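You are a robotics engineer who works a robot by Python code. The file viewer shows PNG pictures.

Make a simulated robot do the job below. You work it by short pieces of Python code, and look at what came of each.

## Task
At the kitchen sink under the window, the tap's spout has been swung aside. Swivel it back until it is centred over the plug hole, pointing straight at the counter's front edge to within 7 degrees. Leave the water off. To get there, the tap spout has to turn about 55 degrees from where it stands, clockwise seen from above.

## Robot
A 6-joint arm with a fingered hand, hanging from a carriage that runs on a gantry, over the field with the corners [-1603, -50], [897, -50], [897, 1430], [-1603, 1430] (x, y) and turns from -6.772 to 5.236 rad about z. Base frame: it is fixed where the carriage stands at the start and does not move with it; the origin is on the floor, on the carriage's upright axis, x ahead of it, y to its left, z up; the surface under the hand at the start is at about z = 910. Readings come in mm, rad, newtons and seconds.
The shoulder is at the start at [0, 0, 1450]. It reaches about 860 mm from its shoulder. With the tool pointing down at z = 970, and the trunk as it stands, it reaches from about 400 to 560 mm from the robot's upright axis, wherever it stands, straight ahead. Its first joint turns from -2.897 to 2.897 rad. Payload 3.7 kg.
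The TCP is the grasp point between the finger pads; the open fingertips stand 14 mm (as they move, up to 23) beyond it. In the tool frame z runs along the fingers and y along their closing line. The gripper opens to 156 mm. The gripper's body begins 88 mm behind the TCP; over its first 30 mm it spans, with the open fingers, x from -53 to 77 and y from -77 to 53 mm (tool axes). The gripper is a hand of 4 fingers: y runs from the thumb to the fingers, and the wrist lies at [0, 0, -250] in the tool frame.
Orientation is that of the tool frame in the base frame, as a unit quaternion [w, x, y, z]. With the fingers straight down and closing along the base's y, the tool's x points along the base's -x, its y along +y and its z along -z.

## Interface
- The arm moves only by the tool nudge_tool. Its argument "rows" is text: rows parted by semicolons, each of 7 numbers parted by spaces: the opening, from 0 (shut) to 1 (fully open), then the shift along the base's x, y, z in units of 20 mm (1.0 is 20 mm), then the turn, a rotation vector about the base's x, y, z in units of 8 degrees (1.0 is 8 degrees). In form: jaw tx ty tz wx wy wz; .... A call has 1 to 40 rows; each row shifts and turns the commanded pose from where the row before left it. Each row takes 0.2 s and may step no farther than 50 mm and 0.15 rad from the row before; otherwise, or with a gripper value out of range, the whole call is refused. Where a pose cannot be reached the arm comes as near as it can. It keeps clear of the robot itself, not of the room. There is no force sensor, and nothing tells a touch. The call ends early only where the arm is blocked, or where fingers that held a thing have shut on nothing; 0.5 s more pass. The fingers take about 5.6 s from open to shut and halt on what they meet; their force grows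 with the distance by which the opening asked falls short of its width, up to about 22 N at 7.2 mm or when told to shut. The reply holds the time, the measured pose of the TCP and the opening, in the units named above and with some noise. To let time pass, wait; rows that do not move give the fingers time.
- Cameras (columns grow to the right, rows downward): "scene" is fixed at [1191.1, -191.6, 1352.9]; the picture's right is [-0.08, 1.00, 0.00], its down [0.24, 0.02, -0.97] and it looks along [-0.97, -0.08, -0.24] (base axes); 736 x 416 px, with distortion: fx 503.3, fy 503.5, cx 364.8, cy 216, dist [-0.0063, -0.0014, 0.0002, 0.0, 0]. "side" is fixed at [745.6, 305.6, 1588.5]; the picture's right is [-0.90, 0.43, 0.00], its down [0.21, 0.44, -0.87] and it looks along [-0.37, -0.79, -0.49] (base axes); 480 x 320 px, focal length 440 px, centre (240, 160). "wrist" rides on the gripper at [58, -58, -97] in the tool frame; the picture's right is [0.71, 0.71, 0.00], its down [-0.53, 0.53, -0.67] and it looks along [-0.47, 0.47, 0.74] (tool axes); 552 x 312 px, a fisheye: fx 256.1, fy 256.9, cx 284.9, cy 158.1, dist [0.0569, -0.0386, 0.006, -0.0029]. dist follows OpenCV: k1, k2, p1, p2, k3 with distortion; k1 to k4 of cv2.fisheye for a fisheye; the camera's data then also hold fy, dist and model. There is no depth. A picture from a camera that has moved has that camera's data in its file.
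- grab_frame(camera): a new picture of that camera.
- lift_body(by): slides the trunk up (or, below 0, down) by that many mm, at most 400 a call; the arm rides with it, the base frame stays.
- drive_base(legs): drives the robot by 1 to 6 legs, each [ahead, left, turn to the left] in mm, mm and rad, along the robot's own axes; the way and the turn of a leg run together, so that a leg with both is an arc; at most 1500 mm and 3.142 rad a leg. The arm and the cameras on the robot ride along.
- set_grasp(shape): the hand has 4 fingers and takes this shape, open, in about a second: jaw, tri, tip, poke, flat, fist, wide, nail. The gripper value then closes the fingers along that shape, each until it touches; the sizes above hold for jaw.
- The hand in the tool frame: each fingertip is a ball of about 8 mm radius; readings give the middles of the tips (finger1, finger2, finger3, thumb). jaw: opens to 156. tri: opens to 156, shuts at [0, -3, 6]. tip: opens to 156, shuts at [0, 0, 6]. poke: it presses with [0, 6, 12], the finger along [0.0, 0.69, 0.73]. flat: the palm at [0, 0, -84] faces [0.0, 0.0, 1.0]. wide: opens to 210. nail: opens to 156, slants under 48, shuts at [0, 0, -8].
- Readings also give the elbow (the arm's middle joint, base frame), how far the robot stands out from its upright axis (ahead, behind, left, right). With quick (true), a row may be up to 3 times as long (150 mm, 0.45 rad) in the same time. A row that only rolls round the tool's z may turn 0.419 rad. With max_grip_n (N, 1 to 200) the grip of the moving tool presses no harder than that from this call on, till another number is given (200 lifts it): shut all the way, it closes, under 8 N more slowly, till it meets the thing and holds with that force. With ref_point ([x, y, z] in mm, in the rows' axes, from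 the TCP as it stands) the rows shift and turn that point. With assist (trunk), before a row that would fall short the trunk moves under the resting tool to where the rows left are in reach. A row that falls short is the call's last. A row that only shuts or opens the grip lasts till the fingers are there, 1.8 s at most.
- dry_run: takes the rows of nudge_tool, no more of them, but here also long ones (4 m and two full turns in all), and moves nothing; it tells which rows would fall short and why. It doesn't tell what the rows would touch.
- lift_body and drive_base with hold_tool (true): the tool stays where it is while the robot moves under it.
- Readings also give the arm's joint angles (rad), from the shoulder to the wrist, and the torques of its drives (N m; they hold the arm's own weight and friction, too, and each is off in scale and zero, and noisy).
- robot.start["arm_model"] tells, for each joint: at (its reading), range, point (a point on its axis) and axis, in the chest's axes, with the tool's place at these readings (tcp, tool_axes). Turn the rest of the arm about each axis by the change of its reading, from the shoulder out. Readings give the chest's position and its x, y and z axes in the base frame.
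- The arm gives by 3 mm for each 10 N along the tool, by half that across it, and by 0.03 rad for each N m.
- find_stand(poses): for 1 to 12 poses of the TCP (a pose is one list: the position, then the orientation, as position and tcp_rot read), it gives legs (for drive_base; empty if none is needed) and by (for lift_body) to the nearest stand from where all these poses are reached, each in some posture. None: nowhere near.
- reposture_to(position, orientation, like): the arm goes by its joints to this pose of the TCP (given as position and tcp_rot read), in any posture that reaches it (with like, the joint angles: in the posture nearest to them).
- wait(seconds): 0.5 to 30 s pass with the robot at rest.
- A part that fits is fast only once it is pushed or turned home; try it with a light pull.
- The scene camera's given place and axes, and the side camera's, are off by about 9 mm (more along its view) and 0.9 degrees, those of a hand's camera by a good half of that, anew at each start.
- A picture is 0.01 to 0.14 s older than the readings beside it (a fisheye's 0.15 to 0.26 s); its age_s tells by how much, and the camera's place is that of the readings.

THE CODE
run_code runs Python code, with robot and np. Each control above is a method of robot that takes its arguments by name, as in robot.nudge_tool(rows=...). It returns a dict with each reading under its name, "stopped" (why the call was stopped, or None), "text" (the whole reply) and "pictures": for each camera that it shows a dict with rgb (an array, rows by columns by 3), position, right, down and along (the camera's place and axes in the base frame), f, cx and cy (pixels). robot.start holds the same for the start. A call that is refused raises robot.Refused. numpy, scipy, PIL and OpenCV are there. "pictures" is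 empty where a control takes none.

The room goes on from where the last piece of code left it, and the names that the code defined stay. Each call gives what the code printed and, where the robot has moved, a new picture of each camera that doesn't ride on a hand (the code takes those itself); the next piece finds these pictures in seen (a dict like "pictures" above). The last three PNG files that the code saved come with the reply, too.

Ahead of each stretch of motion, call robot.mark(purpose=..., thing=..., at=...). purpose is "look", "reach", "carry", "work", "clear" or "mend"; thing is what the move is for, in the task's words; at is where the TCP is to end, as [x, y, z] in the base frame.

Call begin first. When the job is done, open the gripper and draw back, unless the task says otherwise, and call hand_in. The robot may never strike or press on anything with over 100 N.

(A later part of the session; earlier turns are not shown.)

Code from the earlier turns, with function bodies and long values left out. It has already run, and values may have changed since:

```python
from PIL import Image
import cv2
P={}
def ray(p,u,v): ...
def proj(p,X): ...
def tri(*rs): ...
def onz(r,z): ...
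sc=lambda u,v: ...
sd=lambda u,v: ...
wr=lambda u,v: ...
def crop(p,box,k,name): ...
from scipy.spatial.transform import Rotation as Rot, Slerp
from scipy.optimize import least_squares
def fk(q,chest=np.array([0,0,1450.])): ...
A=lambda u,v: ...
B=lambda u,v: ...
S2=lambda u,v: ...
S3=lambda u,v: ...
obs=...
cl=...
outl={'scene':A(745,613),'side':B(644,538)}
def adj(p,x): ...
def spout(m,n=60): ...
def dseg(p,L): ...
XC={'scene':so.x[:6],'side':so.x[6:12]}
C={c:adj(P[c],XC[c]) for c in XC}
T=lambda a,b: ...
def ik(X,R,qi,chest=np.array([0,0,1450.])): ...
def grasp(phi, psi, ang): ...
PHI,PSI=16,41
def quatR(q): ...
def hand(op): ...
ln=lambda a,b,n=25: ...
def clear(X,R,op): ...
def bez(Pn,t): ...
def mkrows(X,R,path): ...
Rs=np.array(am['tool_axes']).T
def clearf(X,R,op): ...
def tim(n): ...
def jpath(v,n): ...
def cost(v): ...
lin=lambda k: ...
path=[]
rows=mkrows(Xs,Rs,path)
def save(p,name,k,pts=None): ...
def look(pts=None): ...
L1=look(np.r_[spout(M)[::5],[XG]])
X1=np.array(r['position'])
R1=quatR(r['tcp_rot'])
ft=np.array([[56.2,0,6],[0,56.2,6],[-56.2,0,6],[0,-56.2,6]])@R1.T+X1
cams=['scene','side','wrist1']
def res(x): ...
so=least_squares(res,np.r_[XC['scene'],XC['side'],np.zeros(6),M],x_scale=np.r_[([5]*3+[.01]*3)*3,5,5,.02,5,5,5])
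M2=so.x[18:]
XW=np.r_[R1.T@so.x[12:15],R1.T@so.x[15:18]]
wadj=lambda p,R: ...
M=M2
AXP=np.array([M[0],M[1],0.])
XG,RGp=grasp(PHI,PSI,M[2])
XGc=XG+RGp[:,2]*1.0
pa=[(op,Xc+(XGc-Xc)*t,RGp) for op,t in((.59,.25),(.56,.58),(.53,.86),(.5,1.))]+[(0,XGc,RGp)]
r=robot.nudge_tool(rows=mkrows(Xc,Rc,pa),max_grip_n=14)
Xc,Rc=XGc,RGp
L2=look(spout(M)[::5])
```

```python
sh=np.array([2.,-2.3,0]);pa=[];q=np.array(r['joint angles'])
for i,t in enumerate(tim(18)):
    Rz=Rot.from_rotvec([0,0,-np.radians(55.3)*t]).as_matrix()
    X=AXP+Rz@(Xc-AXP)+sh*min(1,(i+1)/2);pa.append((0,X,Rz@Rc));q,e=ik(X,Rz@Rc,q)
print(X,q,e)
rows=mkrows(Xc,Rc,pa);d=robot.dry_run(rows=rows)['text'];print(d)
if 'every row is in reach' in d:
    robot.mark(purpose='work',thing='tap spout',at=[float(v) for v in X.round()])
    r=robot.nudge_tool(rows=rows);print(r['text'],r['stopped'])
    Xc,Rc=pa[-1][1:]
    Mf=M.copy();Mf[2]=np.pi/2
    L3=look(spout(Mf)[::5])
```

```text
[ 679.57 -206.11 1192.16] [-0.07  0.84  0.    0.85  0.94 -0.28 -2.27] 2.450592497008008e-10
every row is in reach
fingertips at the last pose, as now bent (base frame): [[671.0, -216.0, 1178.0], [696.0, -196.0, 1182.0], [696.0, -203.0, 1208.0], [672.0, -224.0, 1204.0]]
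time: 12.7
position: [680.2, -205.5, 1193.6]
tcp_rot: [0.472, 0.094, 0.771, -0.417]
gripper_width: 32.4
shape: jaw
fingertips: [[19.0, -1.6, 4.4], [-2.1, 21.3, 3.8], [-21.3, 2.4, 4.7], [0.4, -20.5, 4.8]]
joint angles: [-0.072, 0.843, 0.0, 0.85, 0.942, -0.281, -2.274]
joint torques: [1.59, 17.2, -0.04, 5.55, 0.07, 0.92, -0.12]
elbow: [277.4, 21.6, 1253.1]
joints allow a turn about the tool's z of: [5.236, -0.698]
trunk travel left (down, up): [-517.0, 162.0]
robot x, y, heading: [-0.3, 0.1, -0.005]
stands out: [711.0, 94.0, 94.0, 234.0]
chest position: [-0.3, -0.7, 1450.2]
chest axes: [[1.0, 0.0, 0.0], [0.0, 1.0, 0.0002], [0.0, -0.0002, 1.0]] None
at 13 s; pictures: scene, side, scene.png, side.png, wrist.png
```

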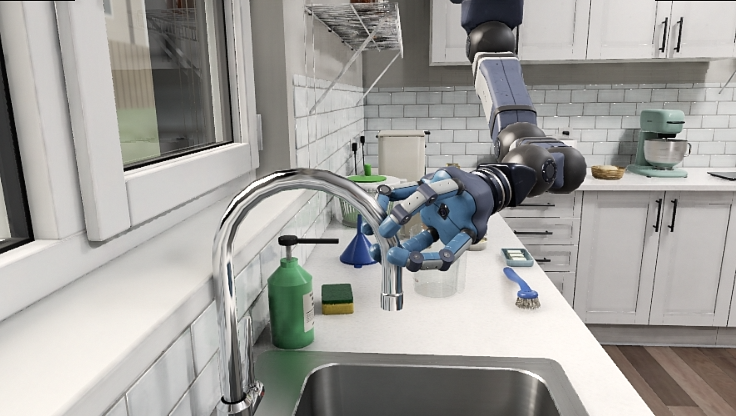

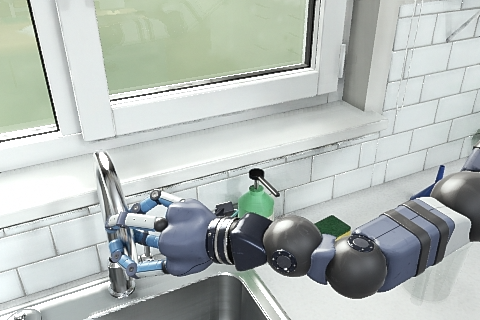

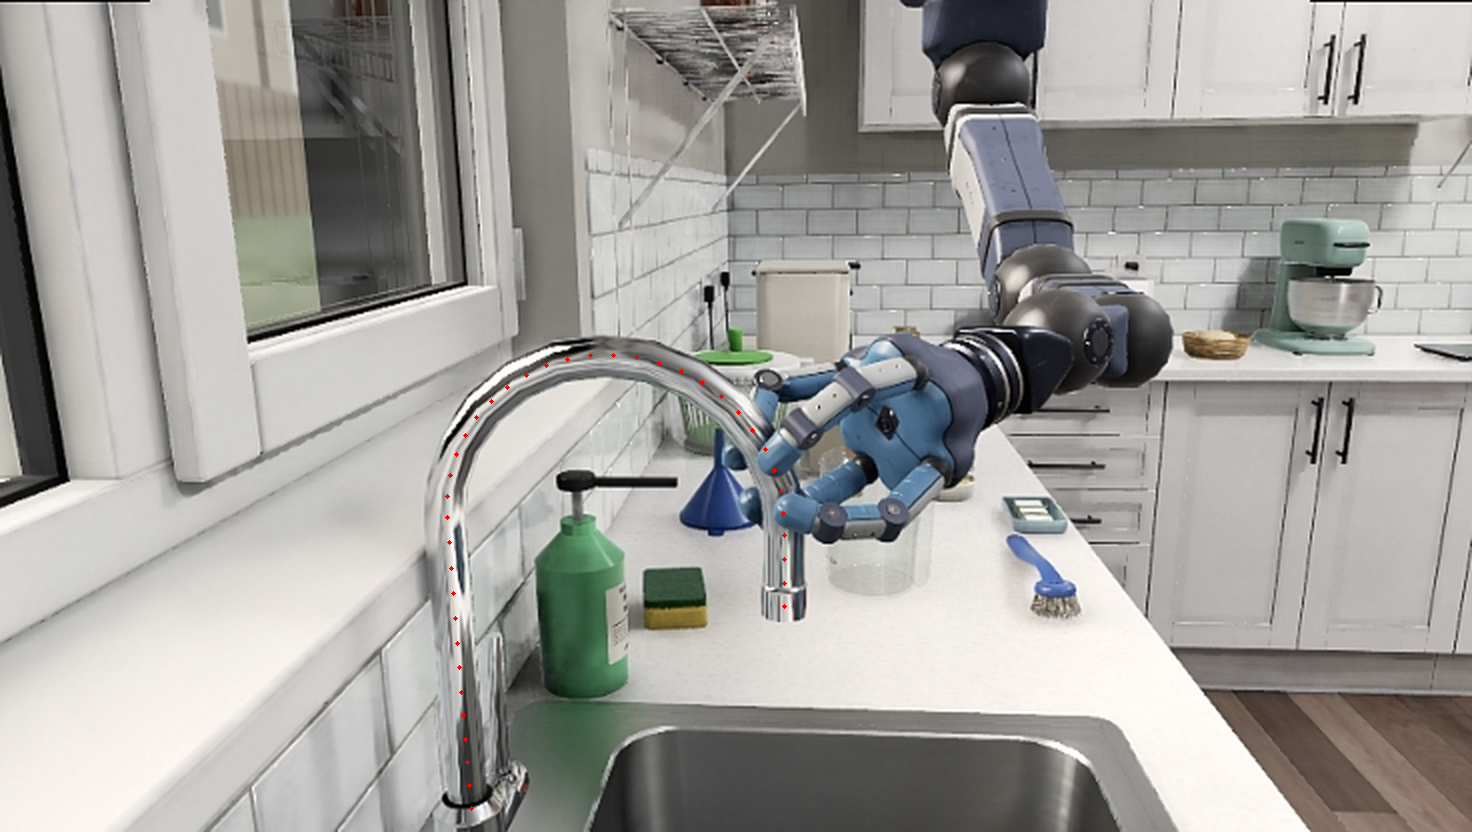

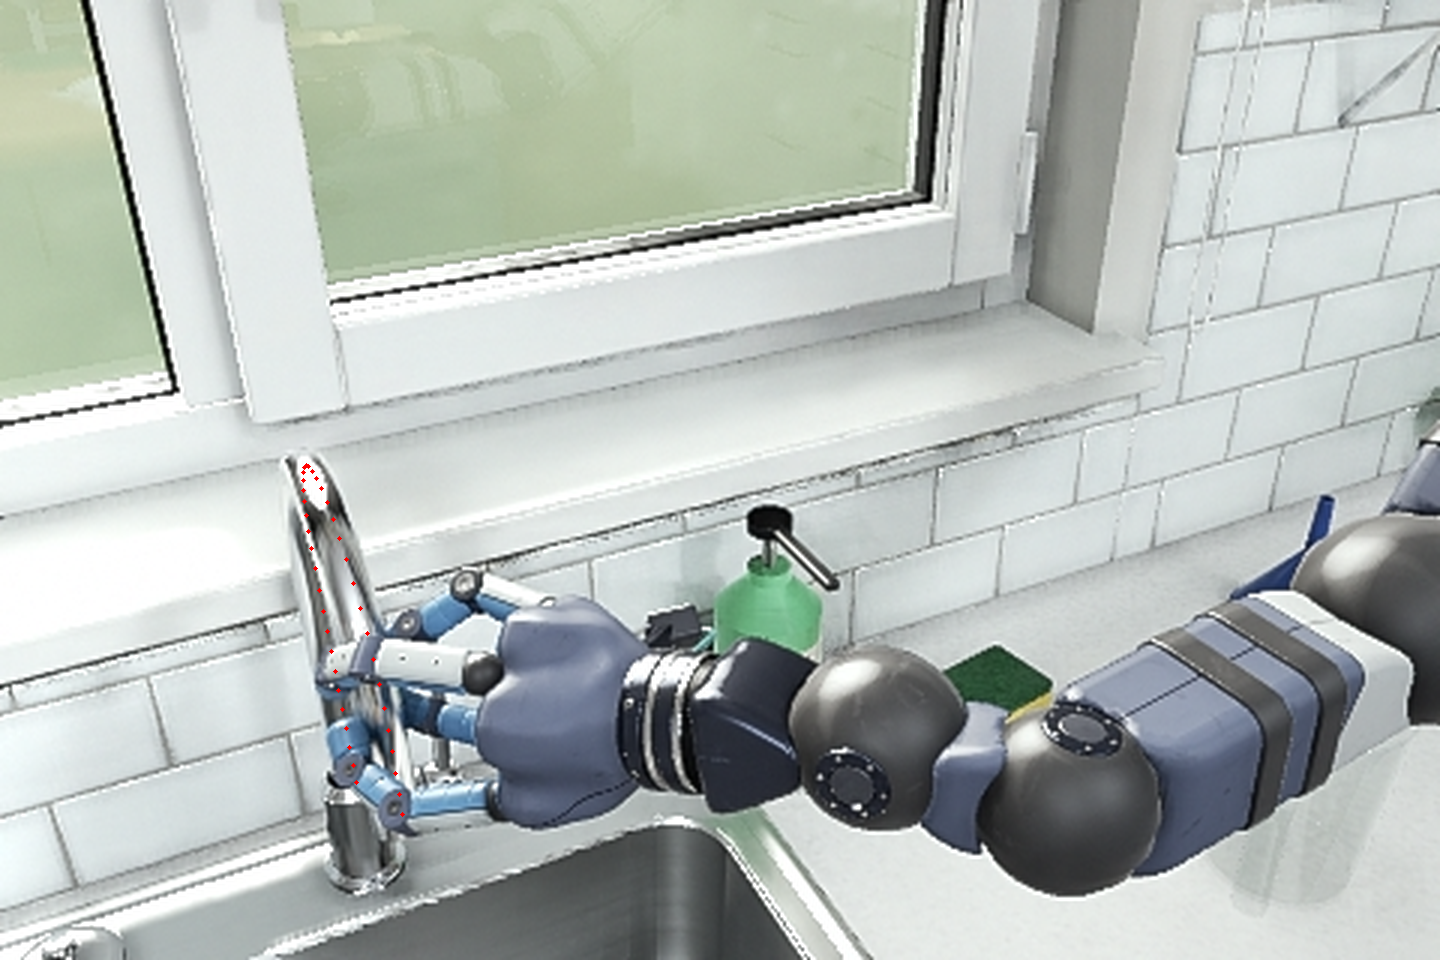

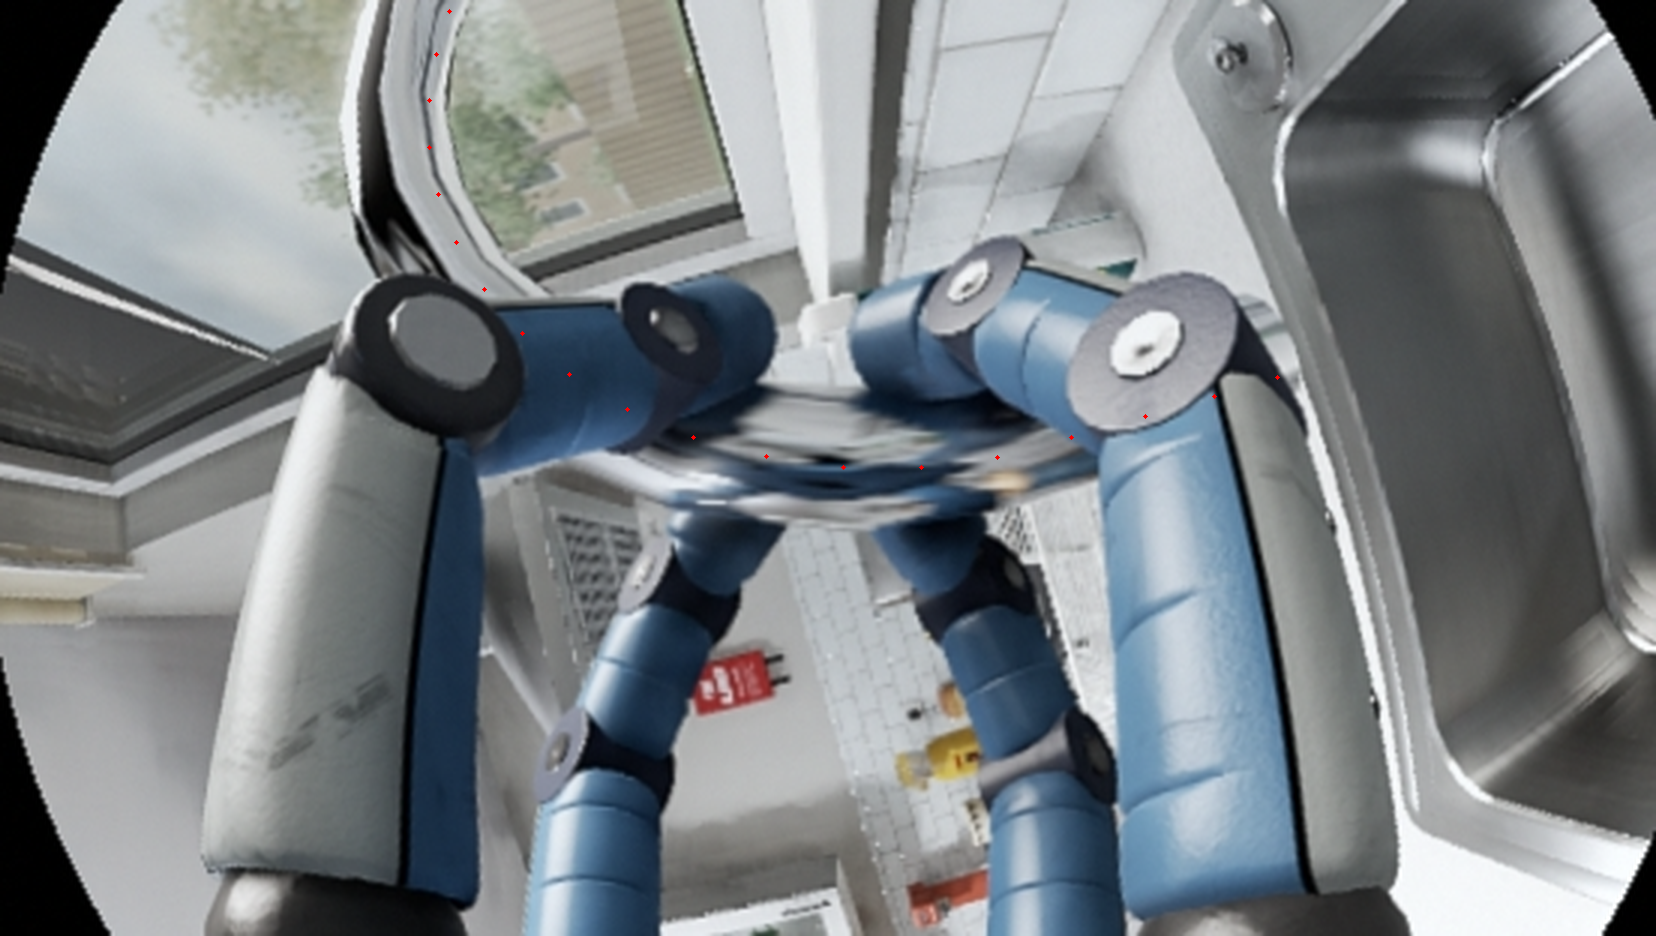

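```python
Xe=Xc-Rc[:,2]*130
pa=[(.5,Xc,Rc)]+[(.5+.035*(i+1),Xc+(Xe-Xc)*t,Rc) for i,t in enumerate(tim(8))]
rows=mkrows(Xc,Rc,pa);d=robot.dry_run(rows=rows)['text'];print(d)
if 'every row is in reach' in d:
    robot.mark(purpose='clear',thing='tap spout',at=[float(v) for v in Xe.round()])
    r=robot.nudge_tool(rows=rows);print(r['text'],r['stopped'])
    Xc=Xe
    L4=look(spout(Mf)[::5])
```

```text
every row is in reach
fingertips at the last pose, as now bent (base frame): [[587.0, -120.0, 1205.0], [611.0, -100.0, 1209.0], [611.0, -107.0, 1235.0], [588.0, -128.0, 1231.0]]
time: 16.4
position: [595.3, -111.5, 1219.1]
tcp_rot: [0.472, 0.093, 0.771, -0.417]
gripper_width: 114.0
shape: jaw
fingertips: [[66.5, -0.1, 5.3], [-0.6, 68.5, 6.0], [-67.8, 0.4, 6.2], [0.1, -68.0, 6.2]]
joint angles: [-0.326, 0.642, 0.0, 1.435, 1.318, -0.375, -2.677]
joint torques: [0.18, 15.39, -0.79, 4.34, -0.89, 1.02, -0.06]
elbow: [216.1, 75.5, 1201.2]
joints allow a turn about the tool's z of: [5.585, -0.349]
trunk travel left (down, up): [-517.0, 162.0]
robot x, y, heading: [-0.3, 0.1, -0.005]
stands out: [650.0, 94.0, 187.0, 172.0]
chest position: [-0.3, -0.9, 1450.3]
chest axes: [[1.0, 0.0, 0.0001], [0.0, 1.0, 0.0], [-0.0001, 0.0, 1.0]] None
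at 16 s; pictures: scene, side, scene.png, side.png, wrist.png
```

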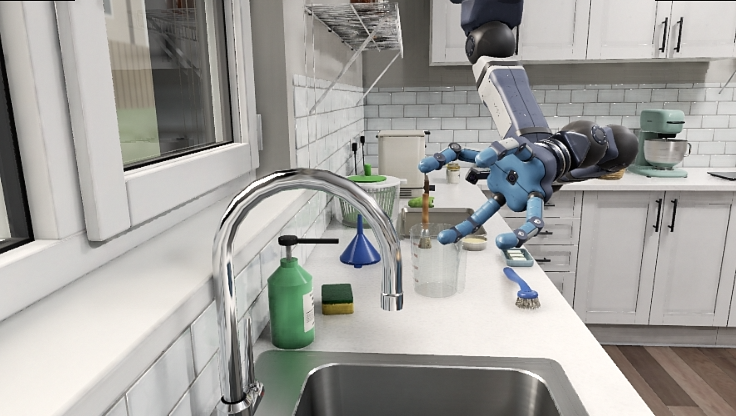

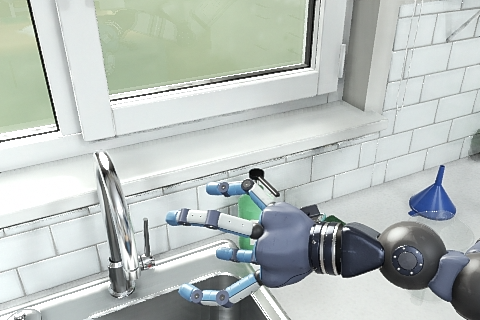

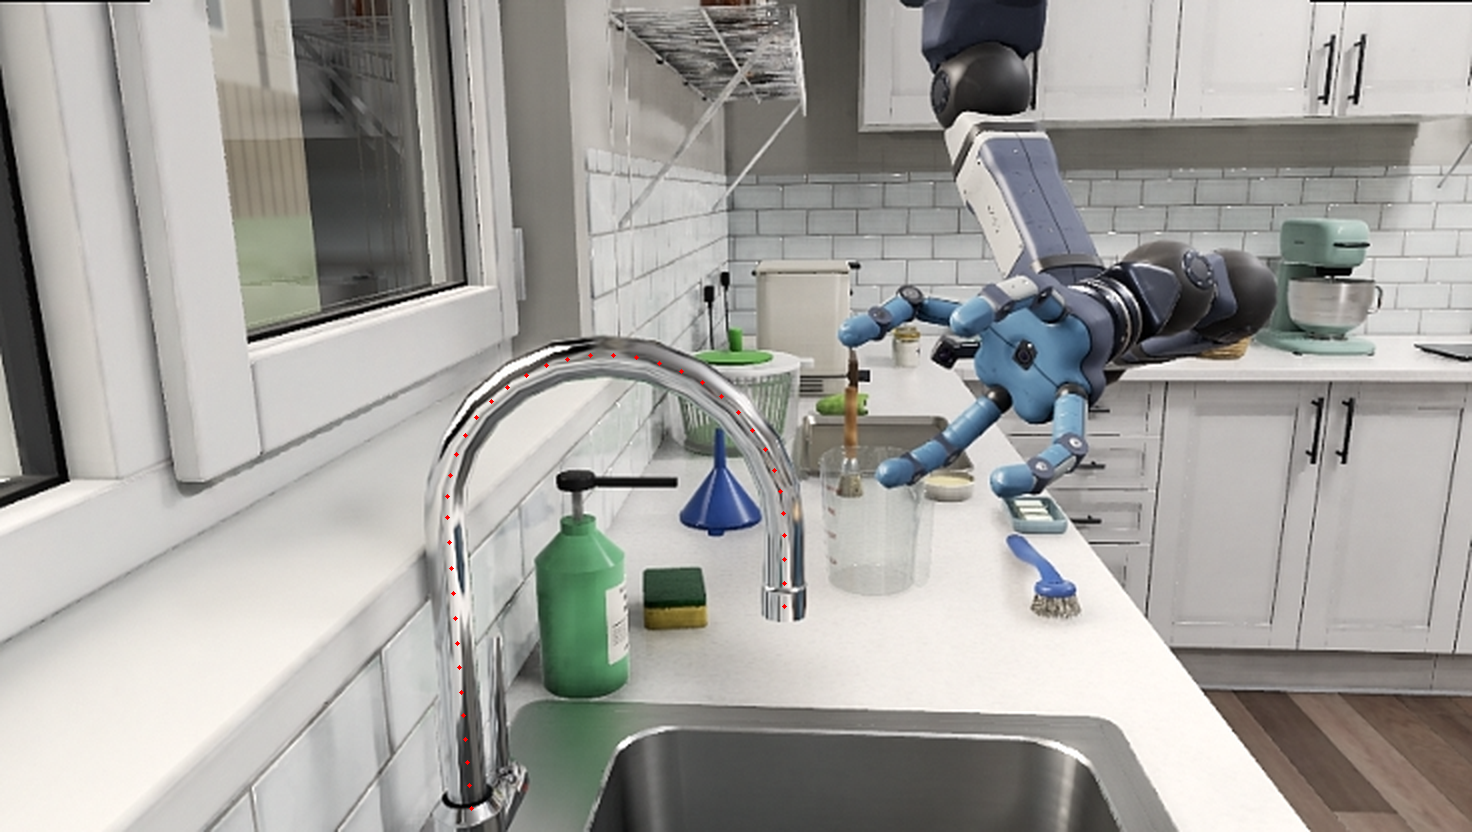

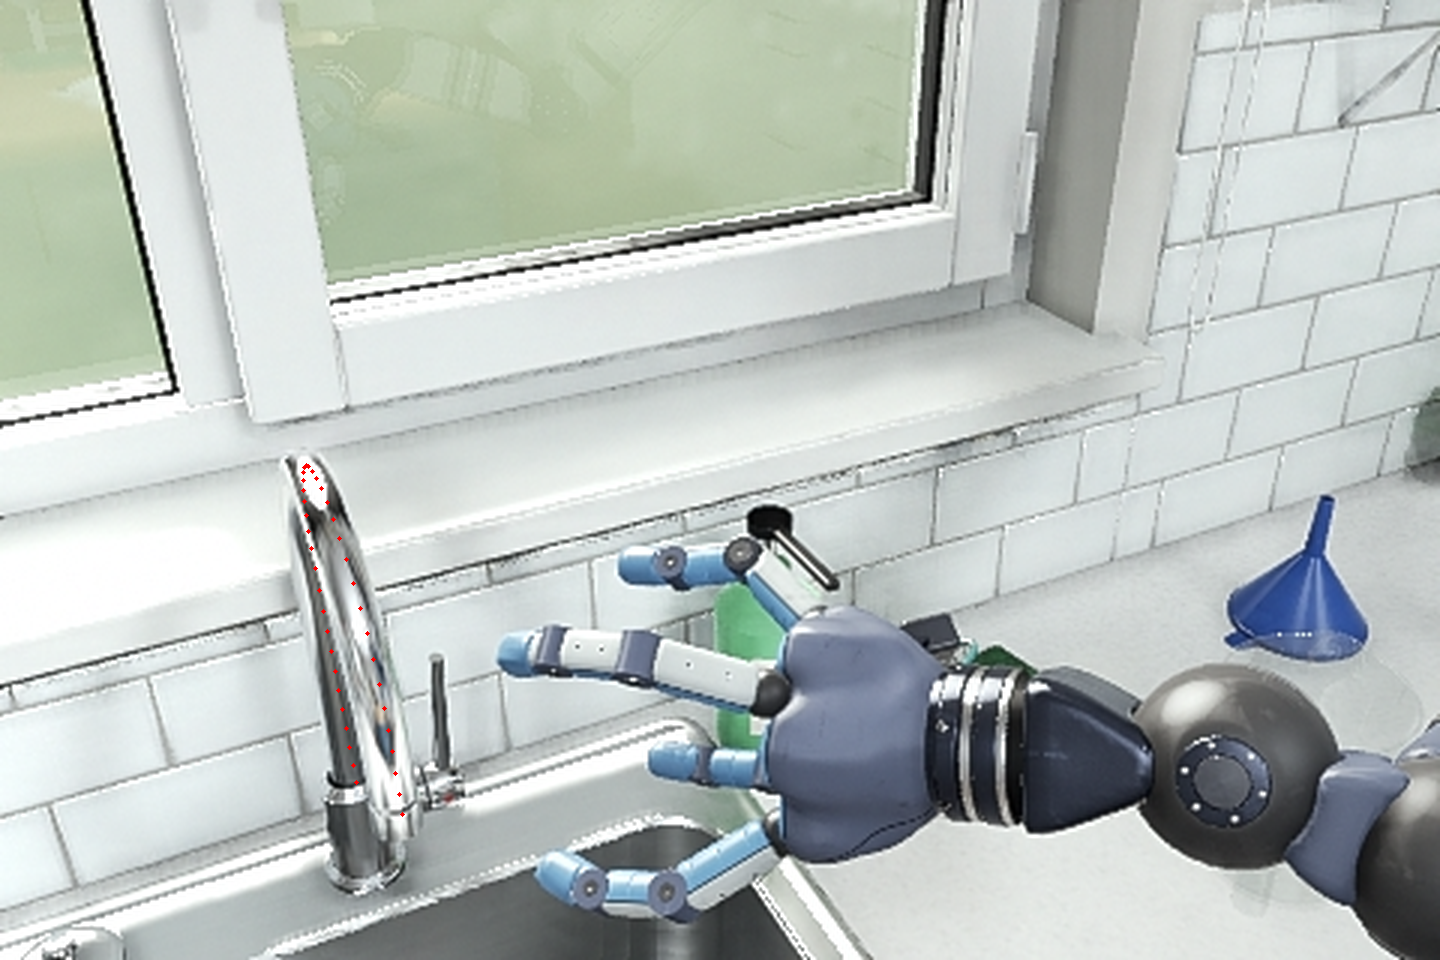

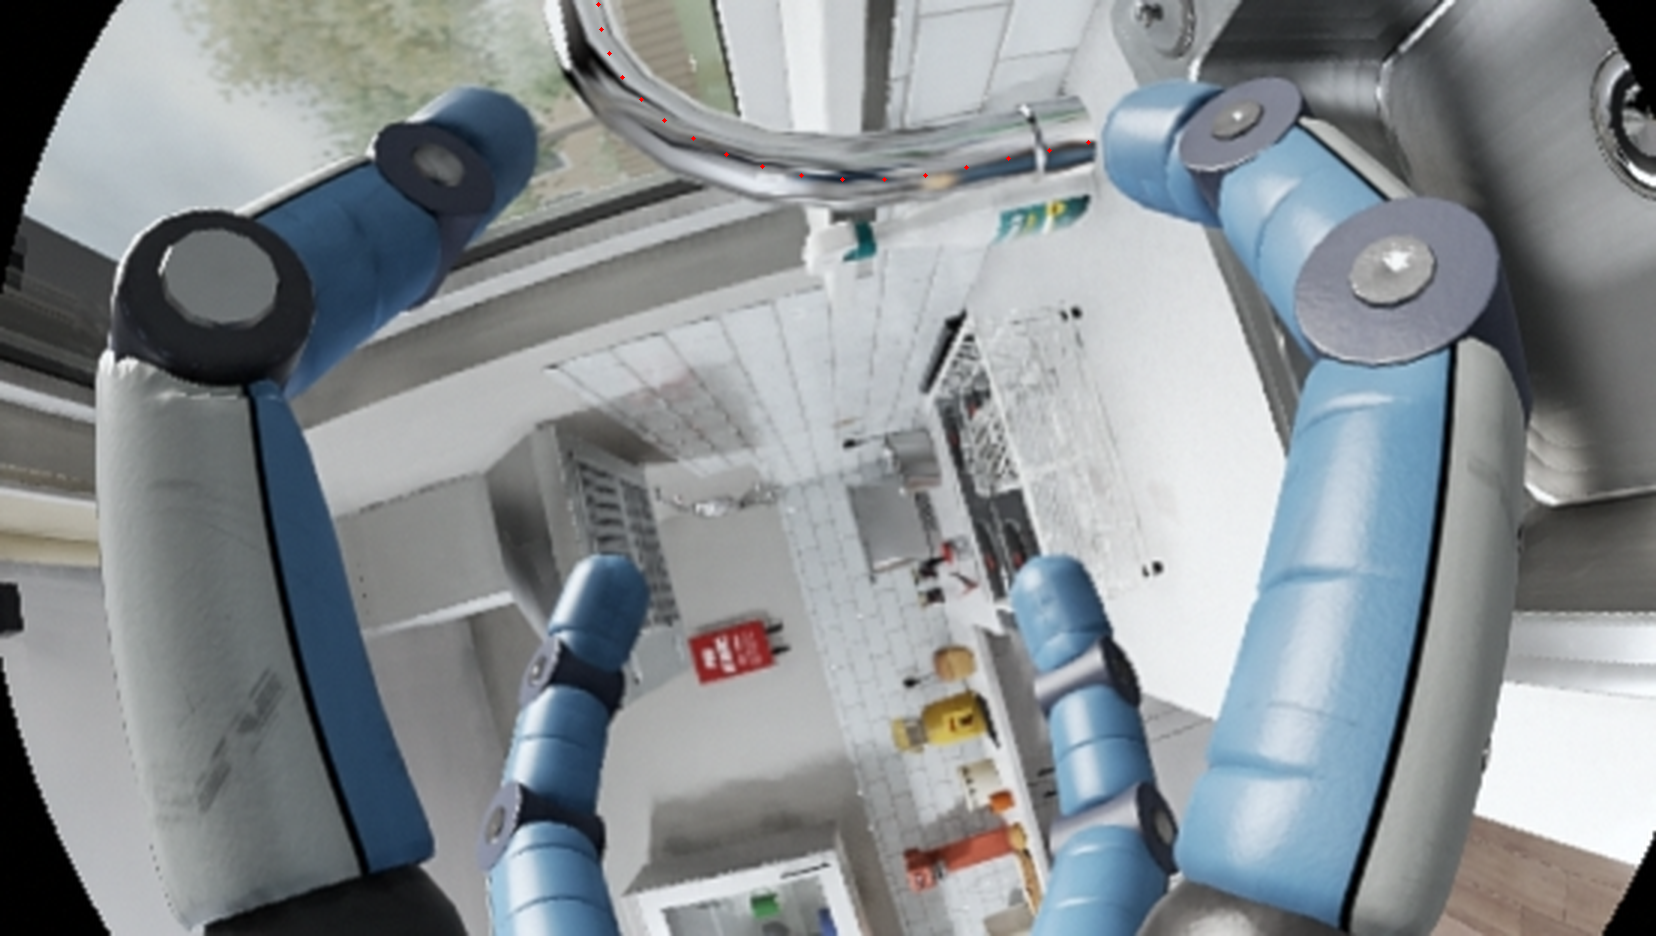

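```python
o,e=T(S2(784,615),S3(399,828));b,_=T(S2(470,800),S3(350,778))
print('outlet',o,e,'base',b,'angle from +y',np.degrees(np.arctan2(*(o-b)[:2])))
E=np.array([onz(ray(C['scene'],*S2(*a)),910) for a in[(1290,828),(965,385)]]);print('edge',E,np.degrees(np.arctan2(E[0,1]-E[1,1],E[0,0]-E[1,0])))
print('plug',tri(ray(wadj(P['wrist'],Rs),*S3(607,592)),ray(wadj(L1['wrist'],R1),*S3(1505,155)),ray(wadj(L2['wrist'],RGp),*S3(1547,185)),ray(wadj(L4['wrist'],Rc),*S3(1650,120))))
```

```text
outlet [ 677.7  -198.76 1114.65] [1.4, 1.4] base [ 678.36 -386.18  992.48] angle from +y -0.20074103266541923
edge [[  555.43   147.59   910.  ]
 [-1044.99   157.38   910.  ]] -0.35036309391196657
plug (array([ 681.66, -184.  ,  736.17]), [3.2, 5.0, 1.4, 2.3])
at 16 s; pictures: none, as the robot has not moved
```

Request:
hand_in()

```text
Handed in.
```

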